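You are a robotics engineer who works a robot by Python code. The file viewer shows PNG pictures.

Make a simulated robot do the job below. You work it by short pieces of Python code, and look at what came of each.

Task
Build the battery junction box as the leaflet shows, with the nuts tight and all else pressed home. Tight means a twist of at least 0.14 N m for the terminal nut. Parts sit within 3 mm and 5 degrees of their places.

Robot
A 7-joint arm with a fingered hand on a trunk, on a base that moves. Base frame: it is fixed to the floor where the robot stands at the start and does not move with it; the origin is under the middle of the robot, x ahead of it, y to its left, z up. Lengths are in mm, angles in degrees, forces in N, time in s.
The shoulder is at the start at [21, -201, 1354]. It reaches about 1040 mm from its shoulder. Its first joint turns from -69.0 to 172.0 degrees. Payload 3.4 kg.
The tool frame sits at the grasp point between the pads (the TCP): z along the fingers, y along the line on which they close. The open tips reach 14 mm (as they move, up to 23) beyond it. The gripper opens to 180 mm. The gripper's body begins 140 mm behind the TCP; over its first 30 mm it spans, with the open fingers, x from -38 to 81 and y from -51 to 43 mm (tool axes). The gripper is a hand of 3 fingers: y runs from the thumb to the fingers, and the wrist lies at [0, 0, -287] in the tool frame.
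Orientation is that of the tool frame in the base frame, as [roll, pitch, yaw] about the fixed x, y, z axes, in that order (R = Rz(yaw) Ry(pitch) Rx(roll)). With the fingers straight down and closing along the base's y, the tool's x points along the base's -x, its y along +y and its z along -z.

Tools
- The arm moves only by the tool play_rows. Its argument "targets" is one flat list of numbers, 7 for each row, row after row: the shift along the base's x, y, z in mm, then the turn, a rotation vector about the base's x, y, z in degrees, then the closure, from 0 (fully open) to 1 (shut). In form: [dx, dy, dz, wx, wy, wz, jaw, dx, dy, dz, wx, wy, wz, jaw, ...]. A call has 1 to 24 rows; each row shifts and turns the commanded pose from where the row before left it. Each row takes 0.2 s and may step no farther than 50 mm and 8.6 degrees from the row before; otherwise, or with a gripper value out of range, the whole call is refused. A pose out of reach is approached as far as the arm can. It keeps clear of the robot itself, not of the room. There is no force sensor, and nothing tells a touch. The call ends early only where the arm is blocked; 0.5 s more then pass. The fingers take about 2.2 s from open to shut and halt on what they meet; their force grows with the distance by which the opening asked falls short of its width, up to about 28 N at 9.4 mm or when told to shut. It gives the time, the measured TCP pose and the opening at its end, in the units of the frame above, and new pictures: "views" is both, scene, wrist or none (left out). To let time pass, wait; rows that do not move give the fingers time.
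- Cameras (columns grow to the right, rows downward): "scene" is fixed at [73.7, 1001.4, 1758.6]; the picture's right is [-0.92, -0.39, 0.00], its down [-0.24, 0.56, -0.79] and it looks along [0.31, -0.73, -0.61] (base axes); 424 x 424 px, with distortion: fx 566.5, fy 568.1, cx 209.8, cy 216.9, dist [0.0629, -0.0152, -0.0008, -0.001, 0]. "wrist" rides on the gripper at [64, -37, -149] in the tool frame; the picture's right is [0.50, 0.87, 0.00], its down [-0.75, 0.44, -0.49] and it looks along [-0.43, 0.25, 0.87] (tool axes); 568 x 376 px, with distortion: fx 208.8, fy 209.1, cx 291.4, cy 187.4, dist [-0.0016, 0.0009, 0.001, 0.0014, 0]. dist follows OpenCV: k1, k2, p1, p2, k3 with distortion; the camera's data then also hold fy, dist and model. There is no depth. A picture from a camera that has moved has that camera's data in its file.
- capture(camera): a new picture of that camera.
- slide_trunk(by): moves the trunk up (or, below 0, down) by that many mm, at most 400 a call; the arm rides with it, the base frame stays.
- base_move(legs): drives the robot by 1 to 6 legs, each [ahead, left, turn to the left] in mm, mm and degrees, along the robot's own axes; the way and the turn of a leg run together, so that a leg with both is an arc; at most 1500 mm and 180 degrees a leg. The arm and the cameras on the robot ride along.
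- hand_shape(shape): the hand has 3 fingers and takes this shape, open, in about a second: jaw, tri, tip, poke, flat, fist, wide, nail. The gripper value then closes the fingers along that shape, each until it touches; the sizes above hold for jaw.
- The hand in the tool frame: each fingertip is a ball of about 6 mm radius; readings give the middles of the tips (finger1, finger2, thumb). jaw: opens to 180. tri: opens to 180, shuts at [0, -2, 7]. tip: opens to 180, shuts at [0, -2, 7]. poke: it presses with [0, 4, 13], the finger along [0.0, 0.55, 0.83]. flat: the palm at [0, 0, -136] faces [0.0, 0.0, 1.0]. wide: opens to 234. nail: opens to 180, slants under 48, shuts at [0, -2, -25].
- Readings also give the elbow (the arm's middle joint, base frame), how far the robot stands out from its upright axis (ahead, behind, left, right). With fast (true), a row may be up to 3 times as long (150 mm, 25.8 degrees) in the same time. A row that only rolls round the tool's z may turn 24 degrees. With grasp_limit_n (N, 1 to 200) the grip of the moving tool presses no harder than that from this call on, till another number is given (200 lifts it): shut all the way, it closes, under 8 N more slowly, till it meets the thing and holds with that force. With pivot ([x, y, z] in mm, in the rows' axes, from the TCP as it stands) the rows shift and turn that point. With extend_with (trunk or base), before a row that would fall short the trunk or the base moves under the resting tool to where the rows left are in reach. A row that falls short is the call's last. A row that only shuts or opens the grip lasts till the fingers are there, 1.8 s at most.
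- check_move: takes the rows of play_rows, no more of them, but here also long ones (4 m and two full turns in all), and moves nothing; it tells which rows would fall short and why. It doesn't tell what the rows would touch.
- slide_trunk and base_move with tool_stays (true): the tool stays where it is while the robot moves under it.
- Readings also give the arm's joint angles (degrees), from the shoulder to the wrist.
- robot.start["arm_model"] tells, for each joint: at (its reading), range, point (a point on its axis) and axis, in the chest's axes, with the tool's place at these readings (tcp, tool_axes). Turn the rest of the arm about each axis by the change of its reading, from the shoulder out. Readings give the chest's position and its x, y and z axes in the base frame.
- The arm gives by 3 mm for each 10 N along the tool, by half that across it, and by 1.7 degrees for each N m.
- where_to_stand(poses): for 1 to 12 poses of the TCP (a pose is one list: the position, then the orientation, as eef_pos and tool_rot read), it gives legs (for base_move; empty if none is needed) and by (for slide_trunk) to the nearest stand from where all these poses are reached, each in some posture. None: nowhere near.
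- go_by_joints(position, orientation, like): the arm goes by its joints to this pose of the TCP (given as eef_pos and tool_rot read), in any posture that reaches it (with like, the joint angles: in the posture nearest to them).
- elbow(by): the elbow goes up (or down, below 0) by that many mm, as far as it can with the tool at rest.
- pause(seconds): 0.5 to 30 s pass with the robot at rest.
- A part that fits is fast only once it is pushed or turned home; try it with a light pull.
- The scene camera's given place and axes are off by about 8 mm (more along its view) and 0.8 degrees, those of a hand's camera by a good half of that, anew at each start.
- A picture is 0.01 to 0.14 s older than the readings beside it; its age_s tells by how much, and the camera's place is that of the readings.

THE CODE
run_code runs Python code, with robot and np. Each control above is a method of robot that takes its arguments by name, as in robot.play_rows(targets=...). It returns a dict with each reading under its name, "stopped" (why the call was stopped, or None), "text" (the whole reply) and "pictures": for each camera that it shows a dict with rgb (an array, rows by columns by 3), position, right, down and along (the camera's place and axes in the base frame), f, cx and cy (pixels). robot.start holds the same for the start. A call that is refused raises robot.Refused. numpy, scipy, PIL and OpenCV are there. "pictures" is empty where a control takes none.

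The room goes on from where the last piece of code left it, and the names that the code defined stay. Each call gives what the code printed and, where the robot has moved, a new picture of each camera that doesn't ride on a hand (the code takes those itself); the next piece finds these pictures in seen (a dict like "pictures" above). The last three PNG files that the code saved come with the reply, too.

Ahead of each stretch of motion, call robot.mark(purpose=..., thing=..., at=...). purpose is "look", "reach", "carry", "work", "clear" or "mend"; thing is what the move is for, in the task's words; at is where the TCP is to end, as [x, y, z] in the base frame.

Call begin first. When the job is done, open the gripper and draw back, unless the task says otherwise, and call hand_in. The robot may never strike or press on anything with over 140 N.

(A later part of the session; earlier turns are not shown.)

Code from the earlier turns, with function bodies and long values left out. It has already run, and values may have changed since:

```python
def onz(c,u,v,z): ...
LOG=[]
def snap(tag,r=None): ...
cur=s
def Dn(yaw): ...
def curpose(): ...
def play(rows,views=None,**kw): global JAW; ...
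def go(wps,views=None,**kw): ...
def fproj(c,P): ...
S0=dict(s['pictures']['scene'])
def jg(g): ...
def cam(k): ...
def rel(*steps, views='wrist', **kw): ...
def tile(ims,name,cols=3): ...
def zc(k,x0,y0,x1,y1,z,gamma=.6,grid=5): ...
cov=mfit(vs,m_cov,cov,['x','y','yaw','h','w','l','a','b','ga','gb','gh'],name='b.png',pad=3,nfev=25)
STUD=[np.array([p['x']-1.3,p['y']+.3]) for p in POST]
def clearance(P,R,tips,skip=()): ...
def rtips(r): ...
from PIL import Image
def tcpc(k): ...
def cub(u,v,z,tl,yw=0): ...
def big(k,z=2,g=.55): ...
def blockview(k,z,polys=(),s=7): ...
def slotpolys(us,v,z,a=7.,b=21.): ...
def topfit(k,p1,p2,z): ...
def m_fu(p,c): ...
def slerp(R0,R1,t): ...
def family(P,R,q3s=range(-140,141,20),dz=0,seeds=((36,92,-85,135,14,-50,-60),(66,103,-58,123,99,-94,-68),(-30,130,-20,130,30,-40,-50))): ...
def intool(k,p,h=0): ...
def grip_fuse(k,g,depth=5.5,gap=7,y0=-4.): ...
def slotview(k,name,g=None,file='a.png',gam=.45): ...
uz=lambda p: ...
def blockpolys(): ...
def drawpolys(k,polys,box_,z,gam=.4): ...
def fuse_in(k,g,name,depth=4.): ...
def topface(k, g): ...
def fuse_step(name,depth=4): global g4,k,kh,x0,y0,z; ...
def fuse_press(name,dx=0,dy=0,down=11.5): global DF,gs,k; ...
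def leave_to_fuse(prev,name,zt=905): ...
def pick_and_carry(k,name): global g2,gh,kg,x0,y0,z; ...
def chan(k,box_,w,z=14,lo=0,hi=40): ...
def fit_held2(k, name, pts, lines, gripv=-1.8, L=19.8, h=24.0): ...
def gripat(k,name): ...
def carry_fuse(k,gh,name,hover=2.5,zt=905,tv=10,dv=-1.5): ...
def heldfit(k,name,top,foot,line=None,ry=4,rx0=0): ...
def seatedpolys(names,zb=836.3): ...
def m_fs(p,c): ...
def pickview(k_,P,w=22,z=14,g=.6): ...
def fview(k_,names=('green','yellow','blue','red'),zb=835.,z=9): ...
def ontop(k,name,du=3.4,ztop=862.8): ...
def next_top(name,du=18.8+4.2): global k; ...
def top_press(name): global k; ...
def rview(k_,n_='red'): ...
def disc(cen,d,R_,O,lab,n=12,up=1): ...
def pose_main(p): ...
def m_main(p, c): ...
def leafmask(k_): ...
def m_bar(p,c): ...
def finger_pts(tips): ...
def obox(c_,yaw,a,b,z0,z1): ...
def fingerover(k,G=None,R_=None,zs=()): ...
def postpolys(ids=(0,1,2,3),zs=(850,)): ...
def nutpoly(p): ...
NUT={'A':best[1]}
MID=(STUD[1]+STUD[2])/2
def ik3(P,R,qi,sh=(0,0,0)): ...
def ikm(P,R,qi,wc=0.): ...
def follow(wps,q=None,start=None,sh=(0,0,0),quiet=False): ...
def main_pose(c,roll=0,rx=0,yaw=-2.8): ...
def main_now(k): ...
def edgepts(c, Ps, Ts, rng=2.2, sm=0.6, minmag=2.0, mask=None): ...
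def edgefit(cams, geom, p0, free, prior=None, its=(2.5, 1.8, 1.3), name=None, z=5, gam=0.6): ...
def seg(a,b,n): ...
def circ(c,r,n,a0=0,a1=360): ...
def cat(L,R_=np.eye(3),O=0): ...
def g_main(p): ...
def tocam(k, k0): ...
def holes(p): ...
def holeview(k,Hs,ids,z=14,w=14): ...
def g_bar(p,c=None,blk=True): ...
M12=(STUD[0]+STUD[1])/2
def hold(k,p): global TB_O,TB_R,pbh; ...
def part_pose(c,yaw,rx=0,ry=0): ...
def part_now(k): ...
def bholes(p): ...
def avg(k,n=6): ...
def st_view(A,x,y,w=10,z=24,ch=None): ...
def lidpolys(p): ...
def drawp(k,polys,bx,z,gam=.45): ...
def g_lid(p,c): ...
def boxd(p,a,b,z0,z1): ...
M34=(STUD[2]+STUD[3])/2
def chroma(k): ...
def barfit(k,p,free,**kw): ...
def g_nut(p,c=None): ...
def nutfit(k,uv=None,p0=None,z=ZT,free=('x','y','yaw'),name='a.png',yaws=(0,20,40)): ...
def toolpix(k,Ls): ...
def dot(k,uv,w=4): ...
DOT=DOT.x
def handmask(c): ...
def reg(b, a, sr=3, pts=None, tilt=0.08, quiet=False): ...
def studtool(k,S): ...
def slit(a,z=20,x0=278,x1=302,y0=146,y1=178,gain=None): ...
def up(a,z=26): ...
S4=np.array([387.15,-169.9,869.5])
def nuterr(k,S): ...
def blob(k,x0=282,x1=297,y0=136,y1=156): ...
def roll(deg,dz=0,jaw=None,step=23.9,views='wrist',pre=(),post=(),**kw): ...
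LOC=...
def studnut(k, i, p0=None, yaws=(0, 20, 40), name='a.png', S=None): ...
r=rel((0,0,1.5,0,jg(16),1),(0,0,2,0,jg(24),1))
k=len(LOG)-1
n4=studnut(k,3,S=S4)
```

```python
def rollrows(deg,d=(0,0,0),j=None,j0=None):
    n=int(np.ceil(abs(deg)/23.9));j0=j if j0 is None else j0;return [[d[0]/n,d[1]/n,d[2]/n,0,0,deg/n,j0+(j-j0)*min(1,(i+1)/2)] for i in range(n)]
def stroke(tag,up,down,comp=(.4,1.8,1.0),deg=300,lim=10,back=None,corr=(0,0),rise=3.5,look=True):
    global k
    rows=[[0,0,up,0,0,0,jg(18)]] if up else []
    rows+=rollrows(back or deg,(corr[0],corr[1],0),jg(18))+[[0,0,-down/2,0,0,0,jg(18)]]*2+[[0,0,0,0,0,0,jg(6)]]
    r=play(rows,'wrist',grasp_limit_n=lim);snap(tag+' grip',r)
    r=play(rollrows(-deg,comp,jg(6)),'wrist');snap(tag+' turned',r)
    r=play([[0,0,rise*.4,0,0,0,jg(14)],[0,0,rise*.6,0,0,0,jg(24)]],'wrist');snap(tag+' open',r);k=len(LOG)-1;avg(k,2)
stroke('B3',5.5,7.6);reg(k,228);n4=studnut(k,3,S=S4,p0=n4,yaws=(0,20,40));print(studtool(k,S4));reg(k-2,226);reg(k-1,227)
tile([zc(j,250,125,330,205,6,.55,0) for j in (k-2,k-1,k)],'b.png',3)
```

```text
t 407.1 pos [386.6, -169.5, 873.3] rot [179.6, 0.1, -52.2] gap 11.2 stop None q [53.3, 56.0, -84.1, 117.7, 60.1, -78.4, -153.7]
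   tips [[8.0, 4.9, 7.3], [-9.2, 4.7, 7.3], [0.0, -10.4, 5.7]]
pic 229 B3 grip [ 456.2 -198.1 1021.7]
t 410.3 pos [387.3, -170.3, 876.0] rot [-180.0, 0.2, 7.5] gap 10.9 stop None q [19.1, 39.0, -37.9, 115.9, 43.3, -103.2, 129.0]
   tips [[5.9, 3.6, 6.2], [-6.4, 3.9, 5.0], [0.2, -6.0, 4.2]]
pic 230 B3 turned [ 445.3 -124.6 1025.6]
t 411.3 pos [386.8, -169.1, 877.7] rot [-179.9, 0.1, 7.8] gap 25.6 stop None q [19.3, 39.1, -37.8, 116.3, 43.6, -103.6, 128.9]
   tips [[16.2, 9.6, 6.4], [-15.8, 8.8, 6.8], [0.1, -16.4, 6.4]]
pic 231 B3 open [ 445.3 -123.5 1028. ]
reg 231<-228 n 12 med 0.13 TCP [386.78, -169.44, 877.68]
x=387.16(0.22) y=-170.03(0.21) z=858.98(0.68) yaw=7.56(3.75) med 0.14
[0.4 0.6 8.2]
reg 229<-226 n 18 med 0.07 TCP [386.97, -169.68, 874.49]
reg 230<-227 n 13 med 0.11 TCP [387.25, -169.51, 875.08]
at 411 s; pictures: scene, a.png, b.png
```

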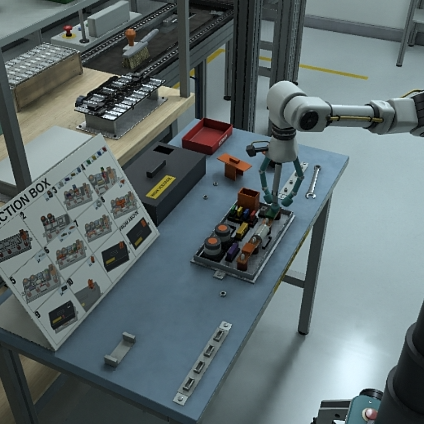

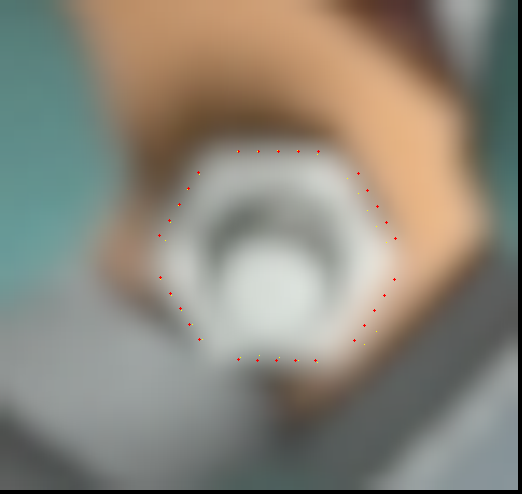

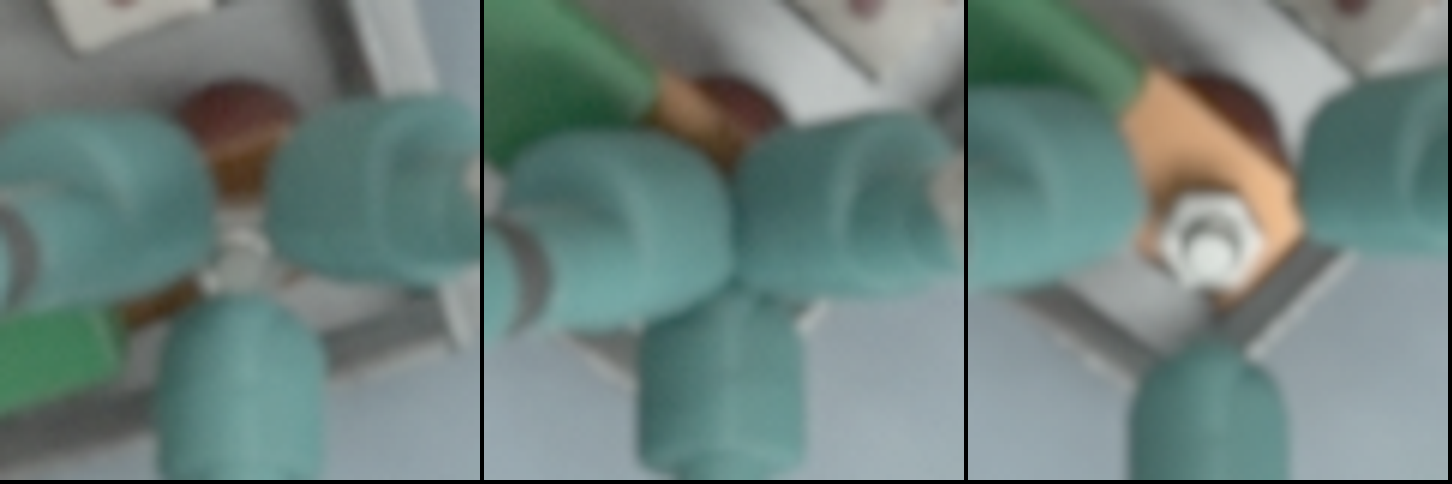

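```python
def report(i,S,ref=None):
    global nn
    reg(k,k-3);nn=studnut(k,i,S=S,p0=nn,yaws=(0,20,40));print('stud in tool',studtool(k,S))
nn=n4
stroke('B4',2.9,9.0,comp=(.4,1.6,0),corr=(-.4,-1.8));report(3,S4)
stroke('B5',5.5,10.2,comp=(.4,1.6,0),corr=(-.4,-1.6));report(3,S4)
tile([zc(j,250,125,330,205,6,.55,0) for j in range(k-5,k+1)],'b.png',3)
```

```text
t 415.7 pos [387.1, -169.8, 871.9] rot [179.9, 0.1, -52.2] gap 10.7 stop None q [52.5, 55.9, -83.3, 117.5, 59.7, -78.4, -153.9]
   tips [[8.9, 5.0, 6.9], [-9.2, 5.5, 7.3], [0.6, -10.4, 6.5]]
pic 232 B4 grip [ 456.3 -198.1 1020.2]
t 418.9 pos [387.0, -170.3, 874.7] rot [179.9, 0.0, 7.5] gap 10.7 stop None q [18.5, 38.1, -37.1, 115.6, 42.3, -103.6, 128.2]
   tips [[6.6, 2.5, 5.9], [-6.3, 3.8, 5.4], [0.0, -6.1, 4.5]]
pic 233 B4 turned [ 446.5 -125.  1024.2]
t 419.9 pos [386.2, -170.0, 877.6] rot [179.9, 0.0, 7.6] gap 23.0 stop None q [18.5, 38.2, -36.9, 115.9, 42.4, -103.9, 128.3]
   tips [[16.6, 9.0, 7.3], [-16.1, 10.1, 6.7], [-0.2, -14.3, 5.6]]
pic 234 B4 open [ 447.1 -125.5 1026.2]
reg 234<-231 n 12 med 0.04 TCP [386.99, -170.59, 874.63]
x=386.64(0.42) y=-169.95(0.26) z=856.71(1.10) yaw=60.15(3.17) med 0.10
stud in tool [ 0.3 -0.6  5.1]
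t 424.7 pos [386.1, -170.0, 870.2] rot [179.8, 0.0, -52.1] gap 13.8 stop None q [52.2, 55.7, -83.1, 117.4, 59.5, -78.5, -154.2]
   tips [[11.4, 5.3, 7.2], [-9.1, 5.0, 6.5], [0.5, -9.3, 5.6]]
pic 235 B5 grip [ 456.1 -197.4 1019.7]
t 427.9 pos [388.0, -169.2, 874.5] rot [-179.9, 0.1, 7.9] gap 12.5 stop None q [17.7, 37.0, -35.6, 115.5, 41.3, -104.5, 127.0]
   tips [[7.9, 2.5, 5.0], [-6.1, 7.7, 6.8], [-0.3, -5.6, 4.2]]
pic 236 B5 turned [ 445.4 -124.  1023.7]
t 428.9 pos [387.2, -171.7, 874.9] rot [-180.0, 0.4, 7.6] gap 24.6 stop None q [18.0, 37.7, -36.1, 115.8, 42.1, -104.5, 127.7]
   tips [[16.8, 10.3, 7.3], [-16.3, 9.7, 6.8], [0.1, -15.9, 5.9]]
pic 237 B5 open [ 445.  -125.7 1024.9]
reg 237<-234 n 11 med 0.09 TCP [385.59, -171.21, 874.03]
x=387.09(0.24) y=-169.95(0.19) z=856.72(0.77) yaw=-23.62(3.08) med 0.10
stud in tool [ 1.8 -1.   4.5]
at 429 s; pictures: scene, a.png, b.png
```

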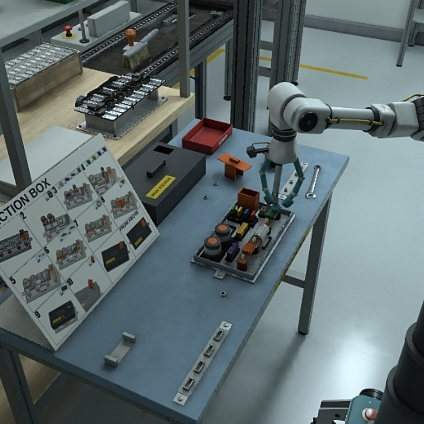

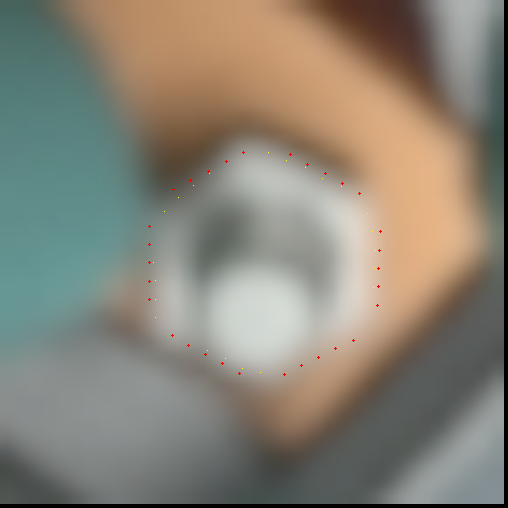

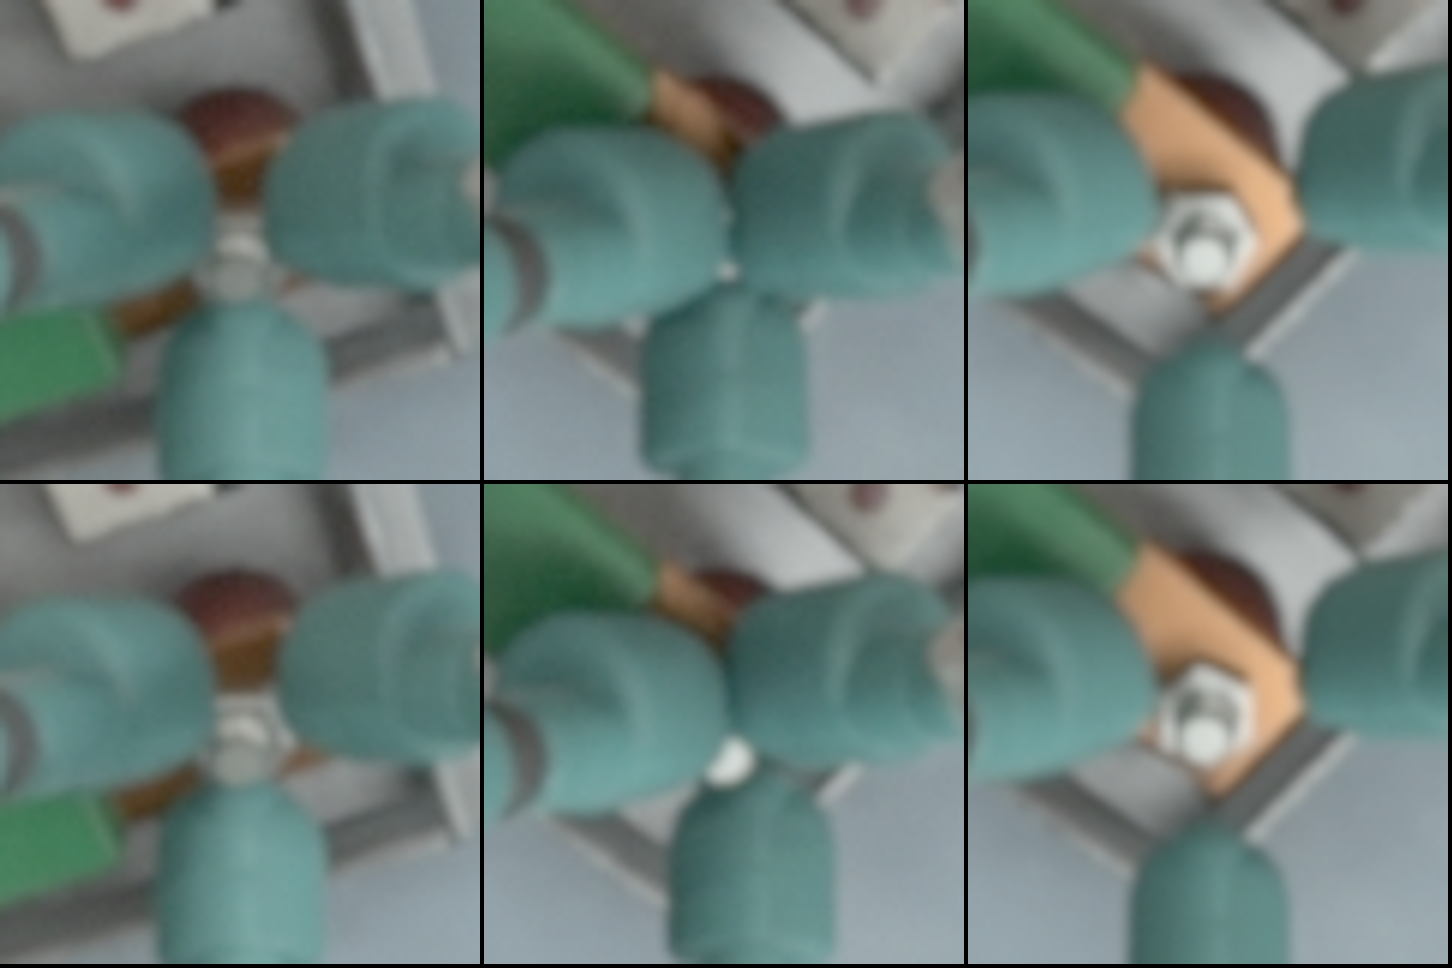

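```python
import io as _io,contextlib
def protr(k,i,p0=None,name=None,ztop=869.5,S=None,yaws=(0,15,30,45),zs=(856,859)):
    c=cam(k);S=STUD[i] if S is None else S;best=[]
    def g(p,j):
        a=g_nut(p,c);d=(c['position'][:2]-[p['x'],p['y']]);a0=np.degrees(np.arctan2(d[1],d[0]));b=circ((p['x'],p['y'],ztop),p['rt'],16);return np.r_[a[0][:30],b[0]],np.r_[a[1][:30],b[1]]
    for z0 in zs:
        for y0 in yaws:
            p=dict(x=S[0],y=S[1],z=z0,yaw=y0,af=13.2,h=6.8,d=8.3,rt=3.0)
            with contextlib.redirect_stdout(_io.StringIO()): q=edgefit([c],g,p,['x','y','z','yaw'],its=(1.8,1.3,1.0))
            M=edgepts(c,*g(q,0),.9);e=((fproj(c,g(q,0)[0])-M[0])*M[1]).sum(1);best.append(((M[2]/(1+(e/.3)**2)).sum(),q))
    q=max(best,key=lambda t:t[0])[1];q['yaw']%=60;print(k,end=' ');return edgefit([c],g,q,['x','y','z','yaw','af','rt'],its=(1.,),name=name,z=12)
for j in (224,228,231,234,237): protr(j,3,S=S4,name='p%d.png'%j,zs=(855,857,860))
tile([Image.open('p%d.png'%j) for j in (224,228,231,234,237)],'a.png',3)
```

```text
224 x=386.96(0.18) y=-169.84(0.13) z=860.84(0.58) yaw=9.47(3.39) af=12.87(0.18) rt=2.49(0.12) med 0.05
228 x=386.92(0.15) y=-170.01(0.16) z=859.84(0.55) yaw=10.76(3.47) af=12.80(0.19) rt=2.57(0.12) med 0.08
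231 x=386.02(0.18) y=-170.51(0.17) z=856.26(0.58) yaw=8.33(3.59) af=12.87(0.19) rt=3.29(0.18) med 0.08
234 x=386.31(0.14) y=-170.18(0.15) z=855.80(0.44) yaw=3.01(2.95) af=12.94(0.18) rt=3.11(0.14) med 0.07
237 x=386.45(0.14) y=-170.31(0.14) z=854.94(0.48) yaw=41.20(3.19) af=12.83(0.16) rt=2.89(0.14) med 0.10
at 429 s; pictures: p234.png, p237.png, a.png
```

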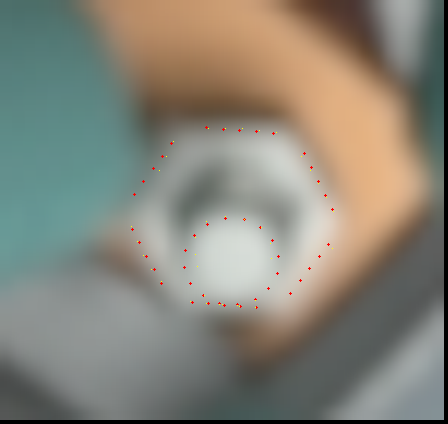

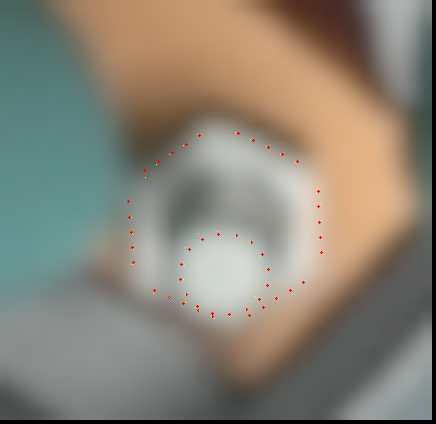

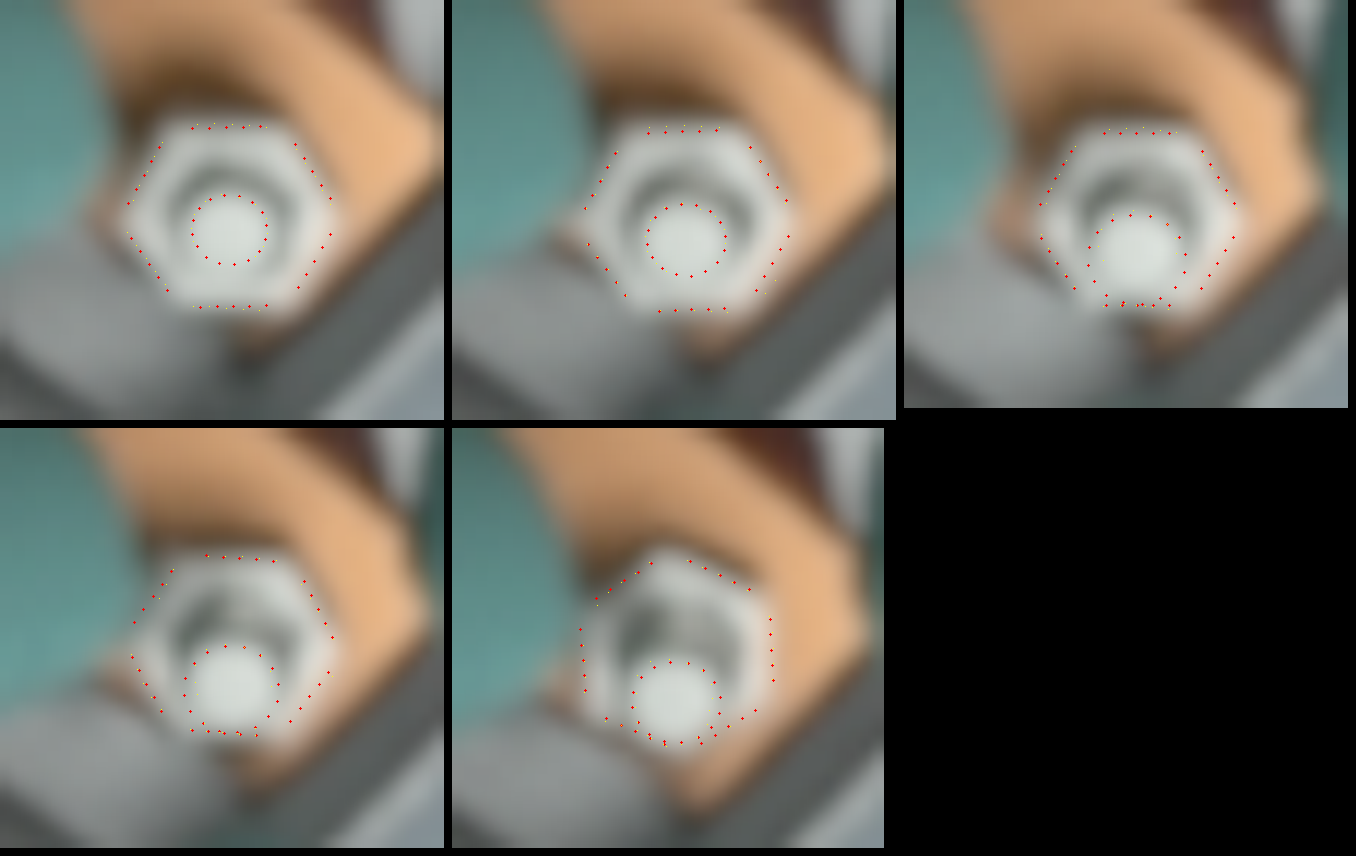

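```python
P,R=tcpc(k);print(P,cur['eef_pos'])
rows=[[0,0,5.5,0,0,0,jg(19)]]+rollrows(68,(1.0,.6,0),jg(18))+[[0,0,-5.5,0,0,0,jg(18)]]*2
r=play(rows,'wrist');snap('B6 down',r);k=len(LOG)-1;avg(k,2);reg(k,224,sr=4);nn=protr(k,3,S=S4,name='a.png',zs=(855,857));print(studtool(k,[nn['x'],nn['y'],nn['z']]))
big(k).save('c.png')
```

```text
[ 385.6 -171.2  874. ] [387.2, -171.7, 874.9]
t 430.8 pos [388.7, -167.9, 870.8] rot [179.8, 0.1, 76.1] gap 18.1 stop None q [26.0, 45.8, -49.1, 116.2, 48.7, -95.7, 66.7]
   tips [[11.4, 7.9, 7.8], [-12.9, 7.5, 7.6], [0.0, -14.8, 7.0]]
pic 238 B6 down [ 368.1  -98.1 1020.2]
reg 238<-224 n 6 med 0.23 TCP [389.5, -168.92, 868.54]
238 x=387.41(0.15) y=-170.35(0.17) z=855.49(0.46) yaw=43.60(3.81) af=12.86(0.22) rt=3.28(0.15) med 0.13
[-1.9 -1.5 13.1]
at 431 s; pictures: scene, a.png, c.png
```

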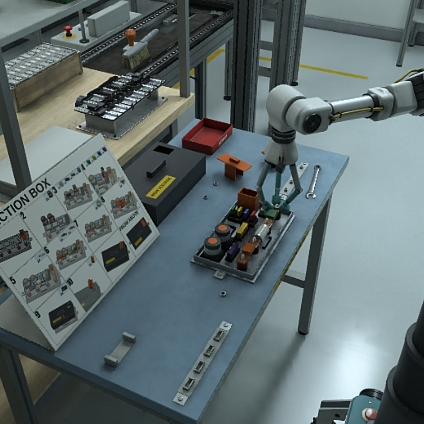

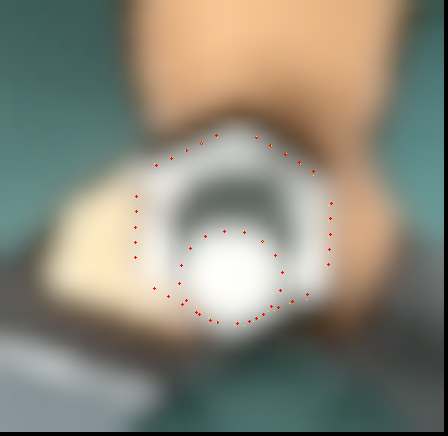

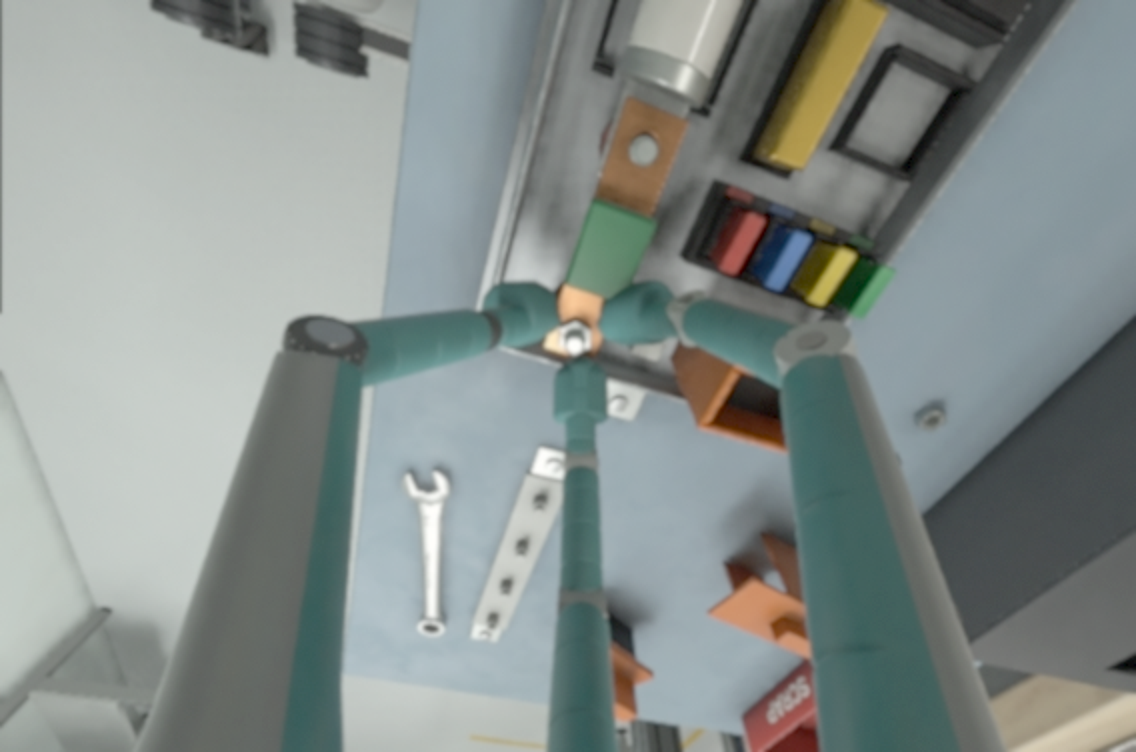

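```python
r=play([[-1.0,-1.5,-.5,0,0,0,jg(17)],[0,0,0,0,0,0,jg(4)]],'wrist',grasp_limit_n=15);snap('B6 grip',r);avg(len(LOG)-1,1)
for i in range(2):
    r=play([[0,0,0,0,0,-10,jg(4)]]*2,'wrist');snap('B6 turn',r);k=len(LOG)-1;avg(k,1)
tile([zc(j,260,135,320,195,8,.55,0) for j in range(k-2,k+1)],'b.png',3)
```

```text
t 432.3 pos [388.2, -168.9, 872.6] rot [179.8, 0.2, 76.2] gap 12.5 stop None q [26.1, 46.0, -49.0, 116.4, 48.9, -95.9, 66.7]
   tips [[6.2, 3.9, 5.2], [-6.3, 3.2, 6.2], [-0.3, -7.3, 5.1]]
pic 239 B6 grip [ 367.3  -96.8 1022.4]
t 433.3 pos [386.4, -170.2, 872.4] rot [179.9, -0.2, 56.1] gap 11.6 stop None q [23.7, 44.6, -45.6, 116.2, 47.7, -97.3, 84.8]
   tips [[8.2, 2.8, 4.9], [-5.6, 4.1, 5.9], [-0.3, -7.3, 5.1]]
pic 240 B6 turn [ 390.4  -97.5 1023.7]
t 434.2 pos [387.5, -170.0, 874.3] rot [-179.9, 0.0, 36.3] gap 11.0 stop None q [21.2, 41.7, -41.6, 115.8, 45.5, -100.3, 102.4]
   tips [[7.8, 0.8, 5.3], [-3.3, 5.5, 4.7], [-0.3, -6.0, 3.2]]
pic 241 B6 turn [ 416.9 -104.4 1021.9]
at 434 s; pictures: scene, b.png
```

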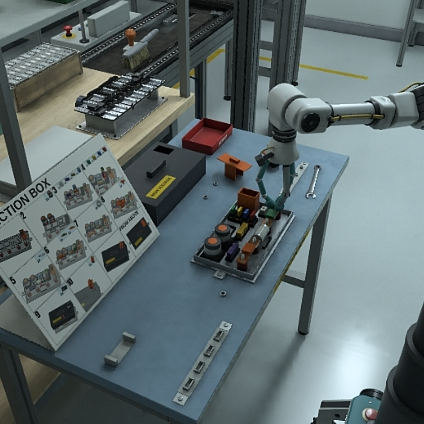

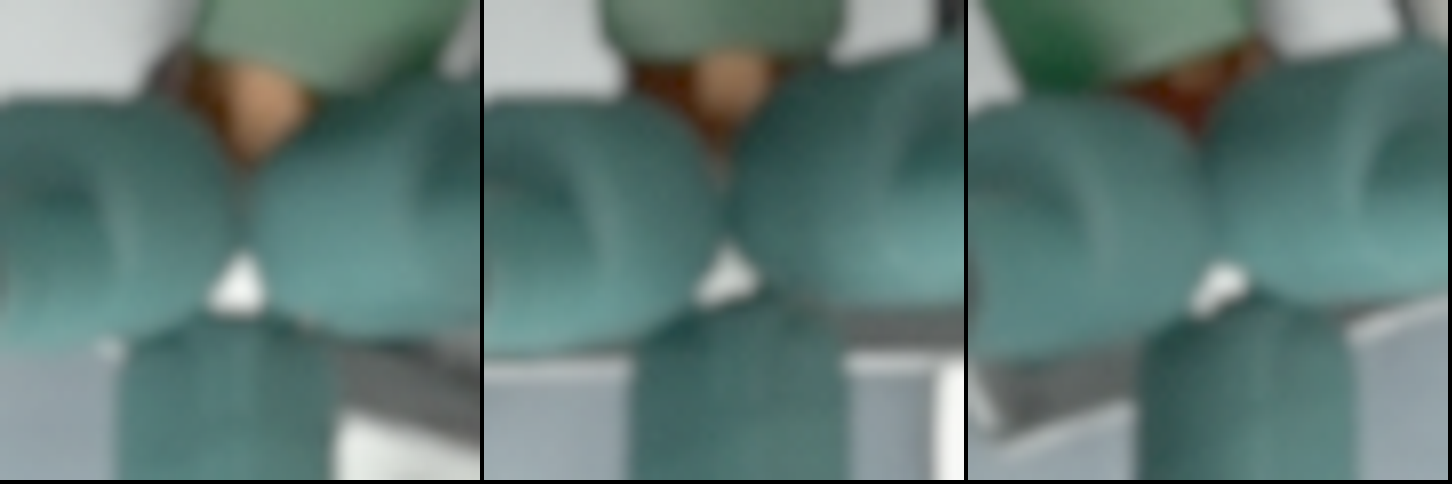

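```python
r=play([[0,0,2,0,0,0,jg(14)],[0,0,2,0,0,8,jg(20)],[0,0,0,0,0,16,jg(20)],[0,0,0,0,0,16,jg(20)]],'wrist');snap('B6 open',r);k=len(LOG)-1;avg(k,3);reg(k,238);nn=protr(k,3,S=S4,name='a.png',zs=(855,857));print(studtool(k,[nn['x'],nn['y'],nn['z']]))
tile([zc(j,260,135,320,195,10,.7,0) for j in (238,k)],'b.png',3)
```

```text
t 436.1 pos [386.2, -170.4, 872.3] rot [-179.7, 0.1, 76.0] gap 20.4 stop None q [26.0, 46.1, -48.9, 116.5, 49.2, -96.0, 66.8]
   tips [[13.4, 7.9, 6.4], [-15.1, 9.5, 7.0], [0.3, -17.4, 8.2]]
pic 242 B6 open [ 366.6  -98.3 1021.9]
reg 242<-238 n 13 med 0.08 TCP [387.17, -170.24, 870.19]
242 x=387.41(0.11) y=-170.35(0.17) z=855.44(0.46) yaw=40.40(3.00) af=12.72(0.18) rt=3.21(0.14) med 0.09
[ 0.   0.5 14.7]
at 436 s; pictures: scene, a.png, b.png
```

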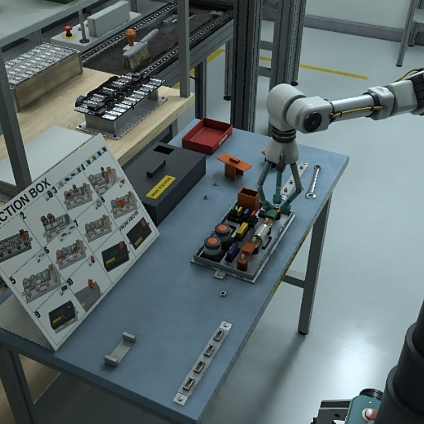

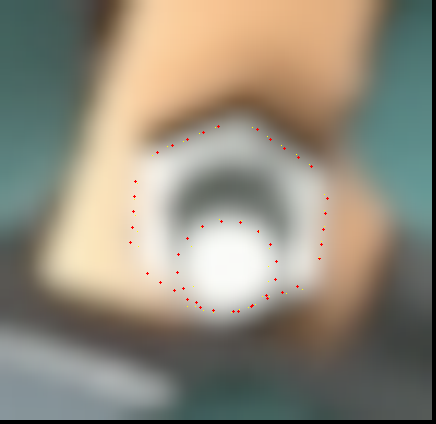

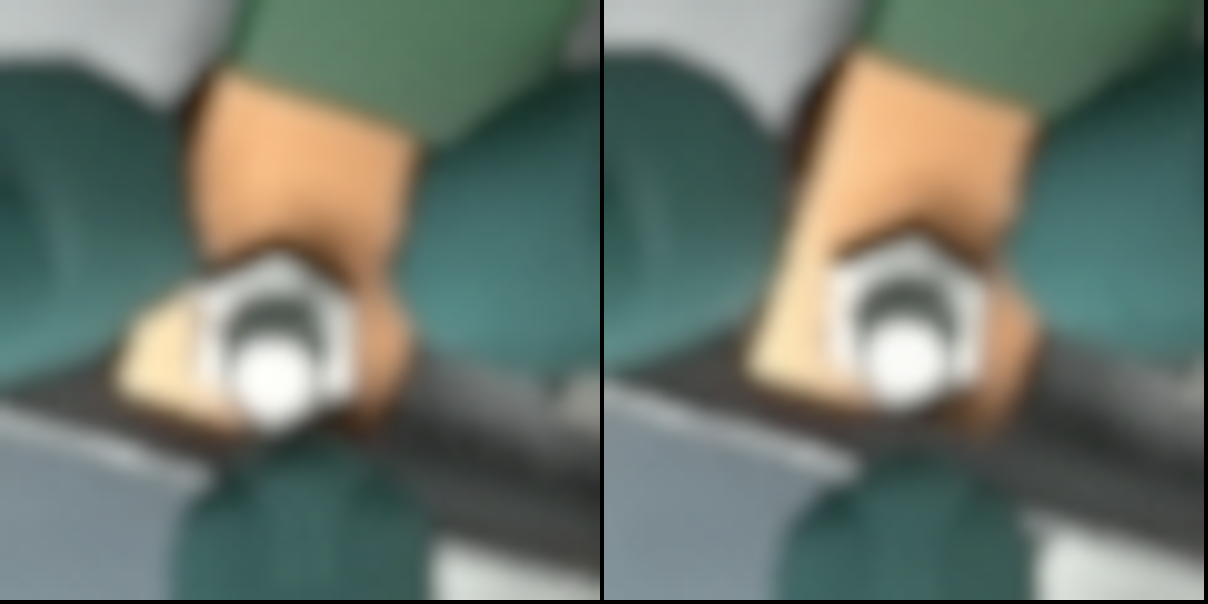

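```python
r=play([[.6,0,-2.5,0,0,0,jg(17)],[0,0,-2.5,0,0,0,jg(17)],[0,0,0,0,0,0,jg(6)]],'wrist',grasp_limit_n=10);snap('B7 grip',r);avg(len(LOG)-1,1);reg(-1,242)
for i in range(2):
    r=play([[0,0,0,0,0,-9,jg(6)]]*2,'wrist');snap('B7 turn',r);k=len(LOG)-1;avg(k,1)
tile([zc(j,260,135,320,195,8,.55,0) for j in range(k-2,k+1)],'b.png',3)
```

```text
t 437.9 pos [387.0, -168.3, 870.4] rot [-180.0, 0.2, 75.9] gap 15.6 stop None q [26.0, 45.8, -49.1, 115.9, 48.8, -95.5, 66.5]
   tips [[8.0, 4.0, 4.8], [-8.3, 6.1, 5.0], [0.3, -12.2, 6.7]]
pic 243 B7 grip [ 367.1  -96.  1018.1]
reg 243<-242 n 13 med 0.03 TCP [388.64, -169.4, 867.3]
t 438.9 pos [387.1, -170.0, 871.3] rot [180.0, 0.0, 58.3] gap 15.7 stop None q [24.0, 44.4, -46.3, 115.8, 47.6, -97.2, 82.9]
   tips [[9.9, 4.0, 6.6], [-6.9, 6.8, 4.8], [0.5, -12.6, 7.1]]
pic 244 B7 turn [ 390.5  -96.1 1018.6]
t 439.7 pos [383.8, -171.1, 869.0] rot [179.9, 0.3, 40.9] gap 16.2 stop None q [21.6, 42.1, -42.9, 115.8, 45.5, -99.7, 98.6]
   tips [[11.0, 8.1, 6.4], [-5.6, -4.1, 3.4], [0.5, -12.6, 7.1]]
pic 245 B7 turn [ 407.8 -100.6 1019.5]
at 440 s; pictures: scene, b.png
```

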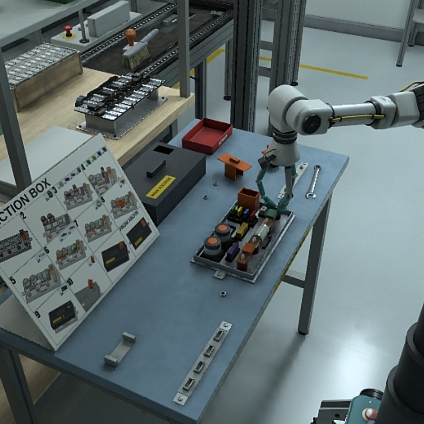

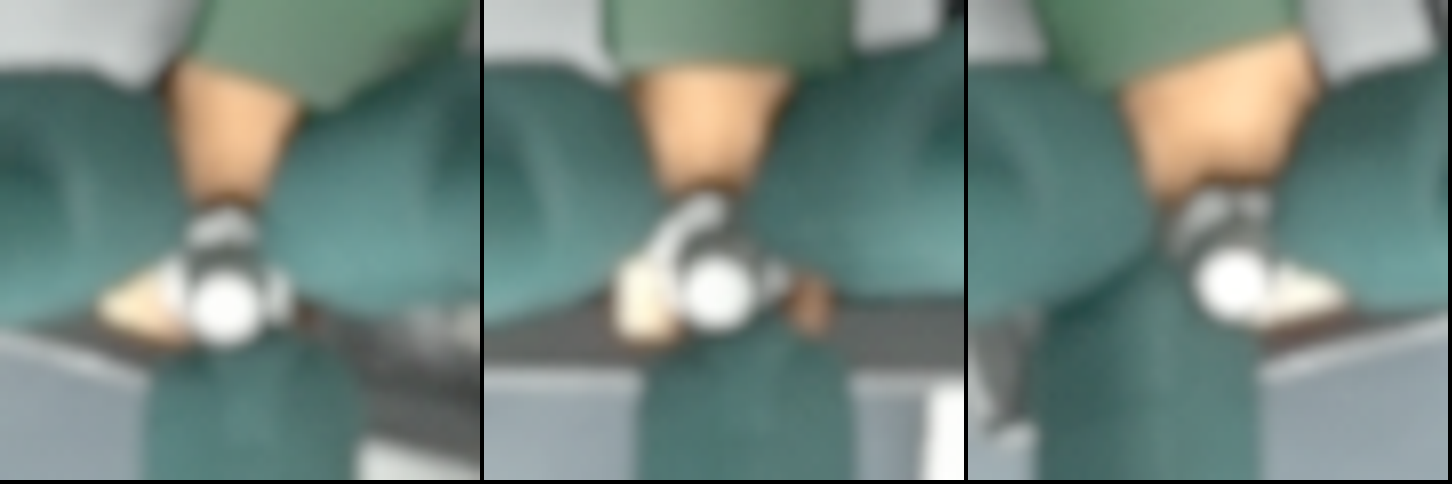

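```python
r=play([[0,0,1,0,0,4,jg(14)],[0,0,4,0,0,4,jg(20)],[0,0,8,0,0,0,jg(20)]],'wrist');snap('B7 open',r);k=len(LOG)-1;avg(k,3);reg(k,242);nn=protr(k,3,S=S4,name='a.png',zs=(855,857));print(studtool(k,[nn['x'],nn['y'],nn['z']]))
zc(k,230,100,350,200,8,.7,0).save('b.png')
```

```text
t 441.7 pos [387.4, -169.9, 880.7] rot [179.9, 0.4, 48.0] gap 21.4 stop None q [23.1, 43.3, -43.5, 116.9, 47.3, -100.1, 92.4]
   tips [[15.7, 7.7, 7.3], [-13.9, 8.3, 6.6], [-0.4, -17.0, 7.7]]
pic 246 B7 open [ 402.8  -96.5 1030.4]
reg 246<-242 n 9 med 0.39 TCP [388.19, -171.37, 876.81]
246 x=387.88(0.17) y=-169.94(0.16) z=854.39(0.55) yaw=16.45(4.80) af=12.89(0.27) rt=3.02(0.14) med 0.07
[ 0.9 -1.1 22.4]
at 442 s; pictures: scene, a.png, b.png
```

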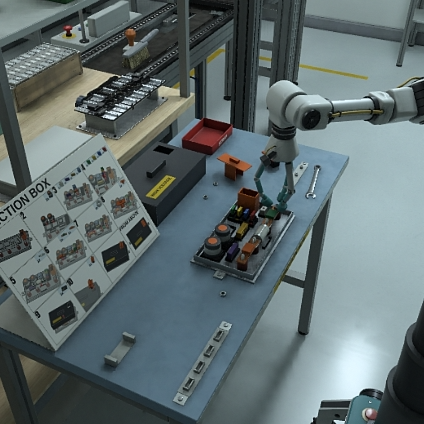

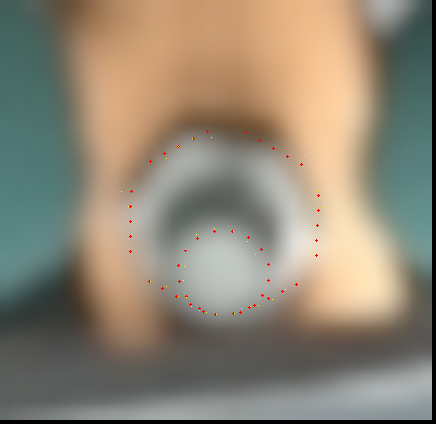

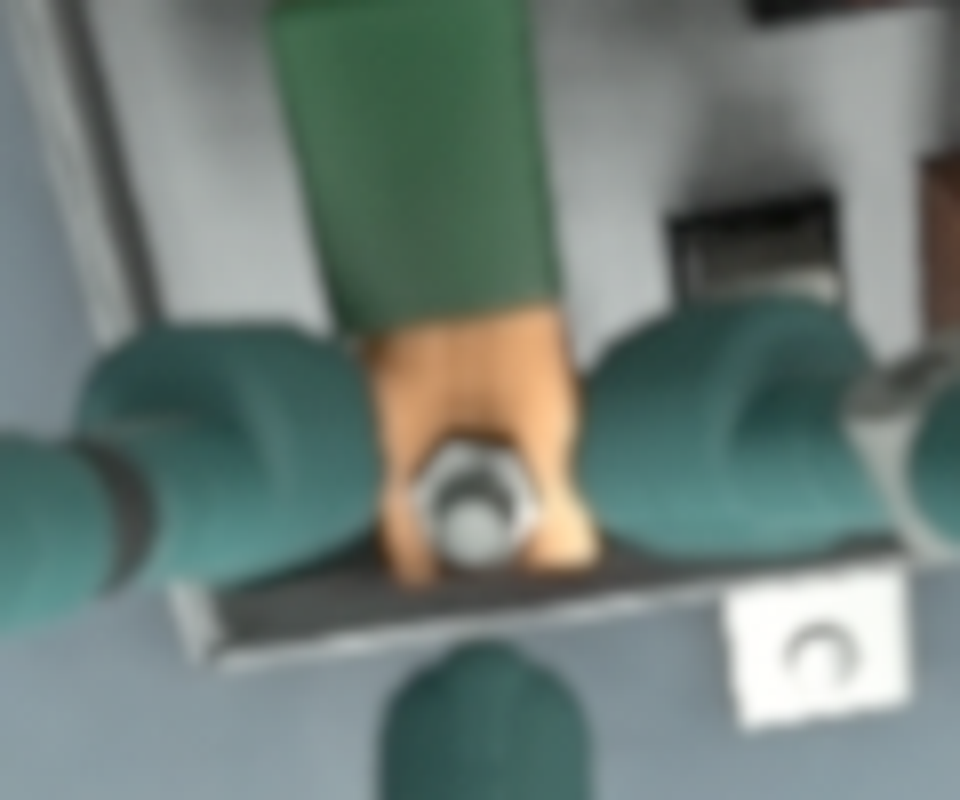

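```python
NUT['C']=dict(NUT['A'],x=599.4,y=-181.1,yaw=6,h=6.8,d=8.3);NUT['D']=dict(NUT['C'],x=598.8,y=-251.8,yaw=16);NUT['A']=dict(NUT['C'],x=406.8,y=150.3,yaw=10)
Rg=Dn(186);G=np.array([599.4,-181.1,848]);print(clearance(G-[0,0,14],Rg,rtips(16),skip=('floor',)))
robot.mark(purpose='reach',thing='terminal nut',at=[599.4,-181.1,834.])
P,R=curpose();wps=[([398,-171,908],Dn(58),jg(20),45),([520,-177,912],Dn(135),None,45),([588,-180,884],Dn(178),None,45),(G,Rg,None,40)]
follow([('w',w[0],w[1]) for w in wps])
r=go(wps,views='wrist',fast=False);snap('near nut C',r);k=len(LOG)-1;avg(k,3);big(k).save('c.png')
nb=nutfit(k,p0=NUT['C'],name='a.png',yaws=(6,));print(intool(k,nb));print(cov)
```

```text
[('lid', np.float64(8.442305365054459)), ('socket', np.float64(47.72995578161333)), ('wF', np.float64(58.187896391418434))]
  w            [  26.   45.  -43.  117.   51. -101.   83.] err 0.0
  w            [ 48.  40. -58.  93.  59. -93.  -1.] err 0.0
  w            [ 56.  32. -66.  72.  62. -85. -52.] err 0.0
  w            [ 56.  28. -68.  64.  62. -80. -64.] err 0.0
t 446.0 pos [600.3, -180.4, 847.0] rot [-180.0, -0.4, -173.9] gap 21.4 stop None q [56.5, 28.2, -68.7, 64.4, 61.8, -81.3, -62.9]
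   tips [[15.7, 7.7, 7.3], [-13.9, 8.3, 6.6], [-0.4, -17.0, 7.7]]
pic 247 near nut C [ 541.  -223.1  998.7]
x=599.90(0.13) y=-180.60(0.12) yaw=13.15(3.54) med 0.09
x=599.92(0.12) y=-180.61(0.12) yaw=12.40(3.52) med 0.09
[-0.5 -0.9 29.2]
{'x': 566.4964541426851, 'y': -318.4988949229634, 'z': 819.5, 'yaw': 71.85463725756847, 'w': 34.32003684296902, 't': 2.5, 'l': 44.737901442027685, 'h': 46.65210076313018, 'a': 38.651100726342165, 'b': 103.87920310742619, 'ga': 14.508129363539428, 'gb': 28.938026951964293, 'gh': 11.588947725301159}
at 446 s; pictures: scene, c.png, a.png
```

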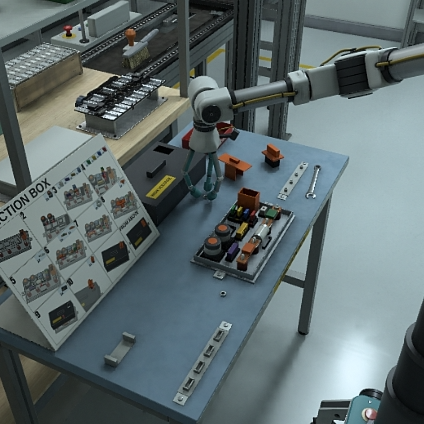

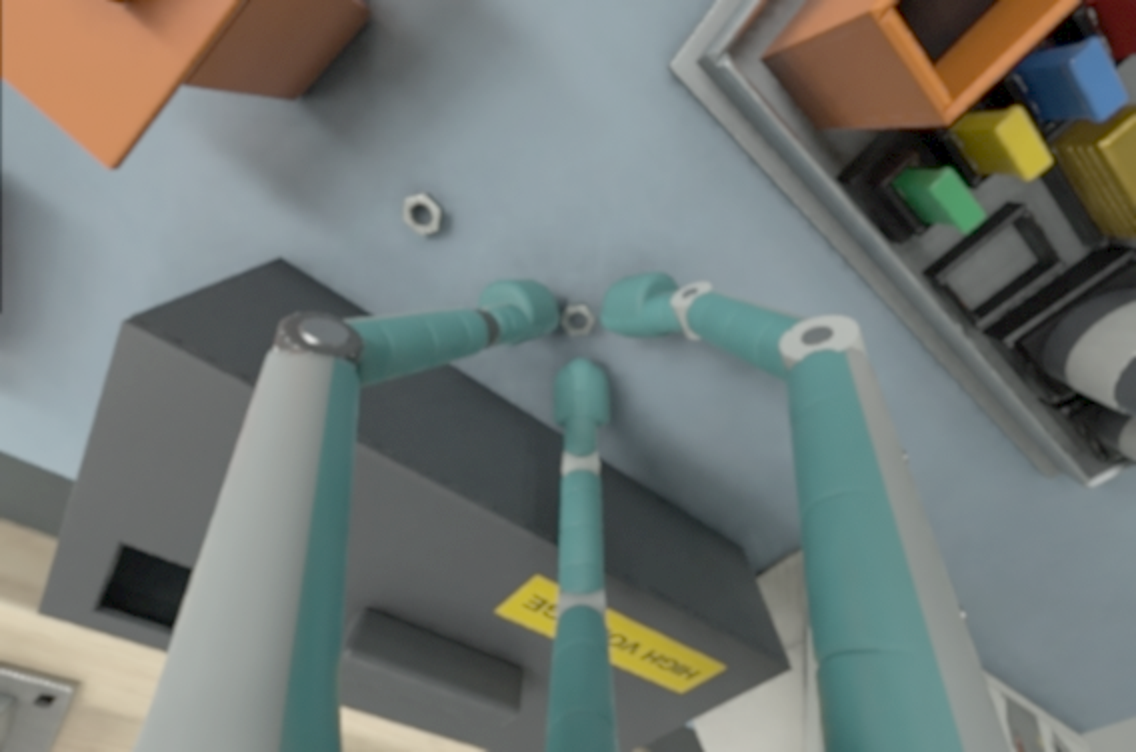

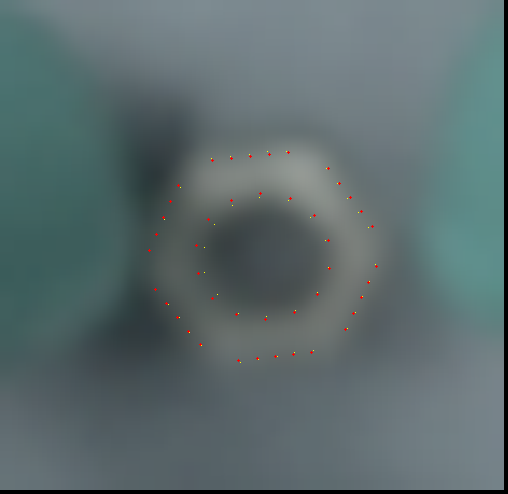

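```python
def picknut(k,nb,dyaw,name):
    P,R=tcpc(k);io=intool(k,nb);d=R@np.r_[io[:2]-[0,-.7],0];zz=(P[2]+cur['eef_pos'][2])/2;print(P,d)
    r=rel((d[0],d[1],-6,dyaw,None,1),(0,0,833.4-zz+6,0,None,2));snap('at '+name,r);n1=nutfit(len(LOG)-1,p0=nb,yaws=(nb['yaw'],));io=intool(len(LOG)-1,n1);print(io)
    assert np.linalg.norm(io[:2]-[0,-.8])<2.2
    r=rel((0,0,0,0,jg(7),1),grasp_limit_n=6.5);snap(name+' closed',r)
picknut(k,nb,5,'nut C')
robot.mark(purpose='carry',thing='terminal nut',at=[float(STUD[2][0]),float(STUD[2][1]),881.])
r=rel((0,0,8,0,None,1),(0,0,8,0,None,1),(-12,4,32,8,None,1));snap('nut C lifted',r);k=len(LOG)-1
tile([zc(k,230,90,350,210,6,.5,0),zc(robot.capture(camera='scene')['pictures']['scene'],180,160,235,215,13,.6,0)],'b.png',2)
```

```text
[ 599.5 -179.8  848.7] [ 0.5 -0.1 -0. ]
t 446.9 pos [599.9, -180.4, 834.0] rot [179.8, -0.5, -169.1] gap 21.5 stop None q [56.3, 27.3, -69.5, 62.0, 62.0, -79.6, -68.7]
   tips [[15.7, 7.7, 7.3], [-13.9, 8.3, 6.6], [-0.4, -17.0, 7.7]]
pic 248 at nut C [ 546.8 -227.9  983.7]
x=600.10(0.11) y=-180.22(0.10) yaw=11.13(2.81) med 0.16
x=600.11(0.11) y=-180.22(0.10) yaw=11.28(2.81) med 0.17
[ 1.  -0.7 14.2]
t 447.8 pos [600.9, -181.7, 833.0] rot [179.8, -0.5, -169.1] gap 11.5 stop None q [56.2, 27.3, -69.5, 61.8, 62.0, -79.6, -68.8]
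   tips [[10.2, 5.6, 6.8], [-9.4, 6.1, 6.4], [0.0, -9.4, 7.9]]
pic 249 nut C closed [ 546.2 -229.4  984. ]
t 449.0 pos [586.8, -176.8, 881.1] rot [179.9, -0.3, -161.0] gap 6.8 stop None q [57.2, 32.3, -68.5, 73.3, 63.0, -84.9, -71.6]
   tips [[8.0, 4.0, 6.6], [-8.0, 4.3, 7.4], [0.3, -9.4, 6.9]]
pic 250 nut C lifted [ 538.  -233.9 1029.8]
at 449 s; pictures: scene, a.png, b.png
```

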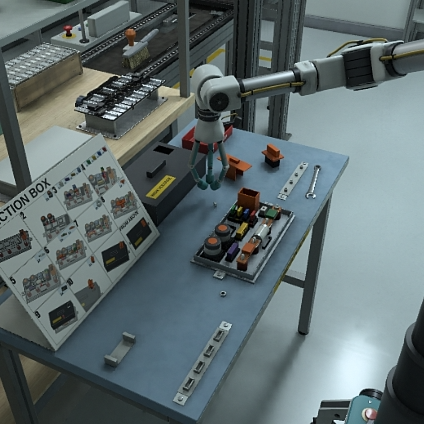

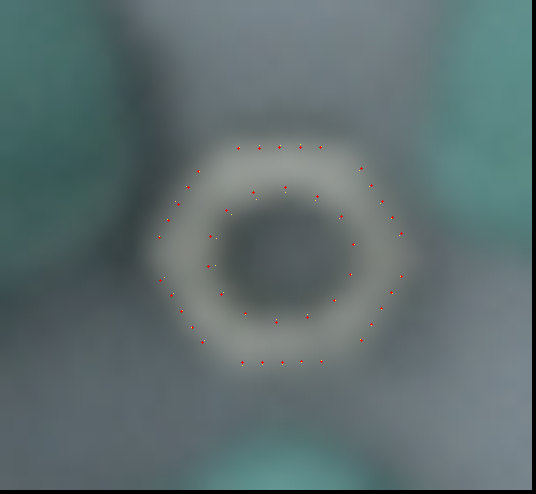

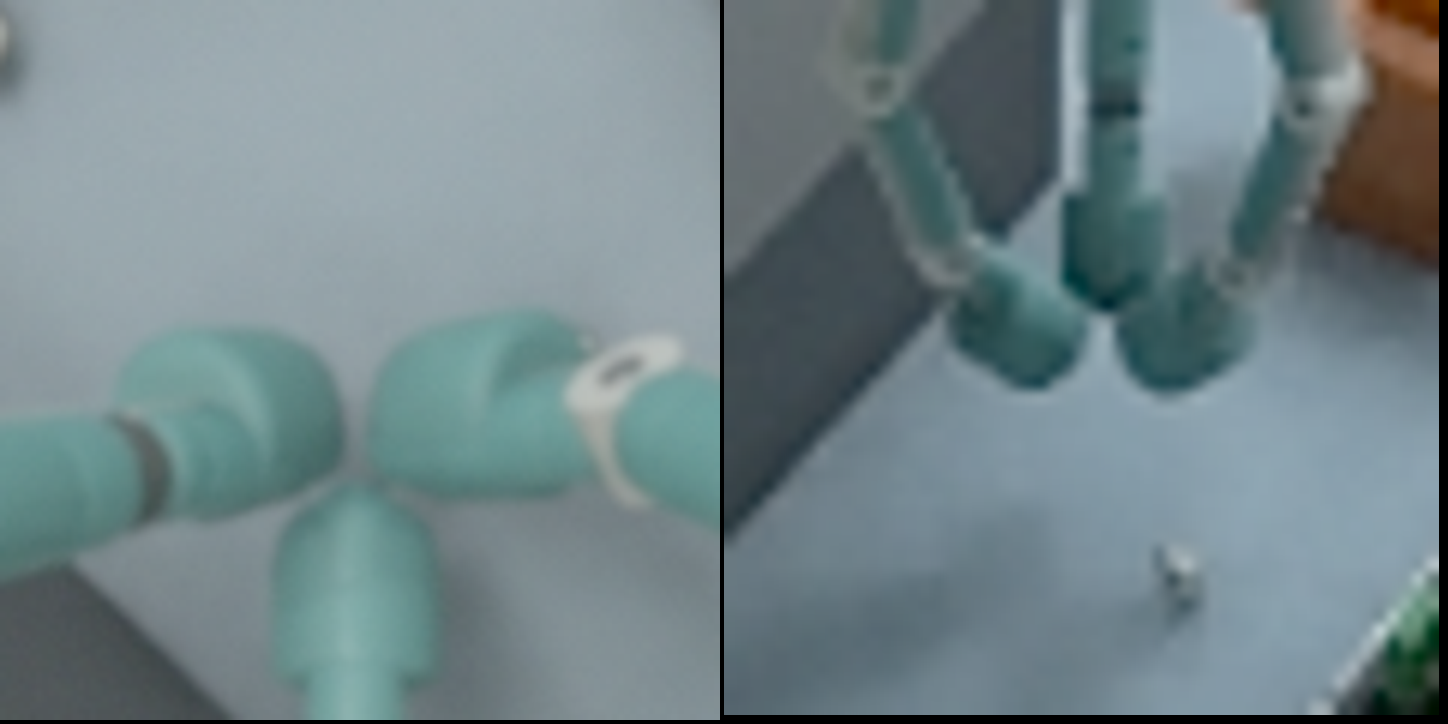

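```python
sc=np.mean([robot.capture(camera='scene')['pictures']['scene']['rgb'].astype('f4') for i in range(10)],0).astype('u1');cS=dict(cam('S'),rgb=sc)
print(fproj(cS,np.array([[599.7,-180.6,823]])),onz(cS,214.6,203.8,824),onz(cS,214.6,203.8,826))
tile([zc(cS,203,192,227,216,24,.7,4),zc(dict(cS,rgb=S0['rgb']),194,185,218,209,24,.7,4),zc(249,255,130,325,200,8,.5,0)],'a.png',3);big(k).save('c.png')
```

```text
[[205.  196.6]] [ 560.7 -158.8  824. ] [ 559.7 -156.3  826. ]
at 449 s; pictures: a.png, c.png
```

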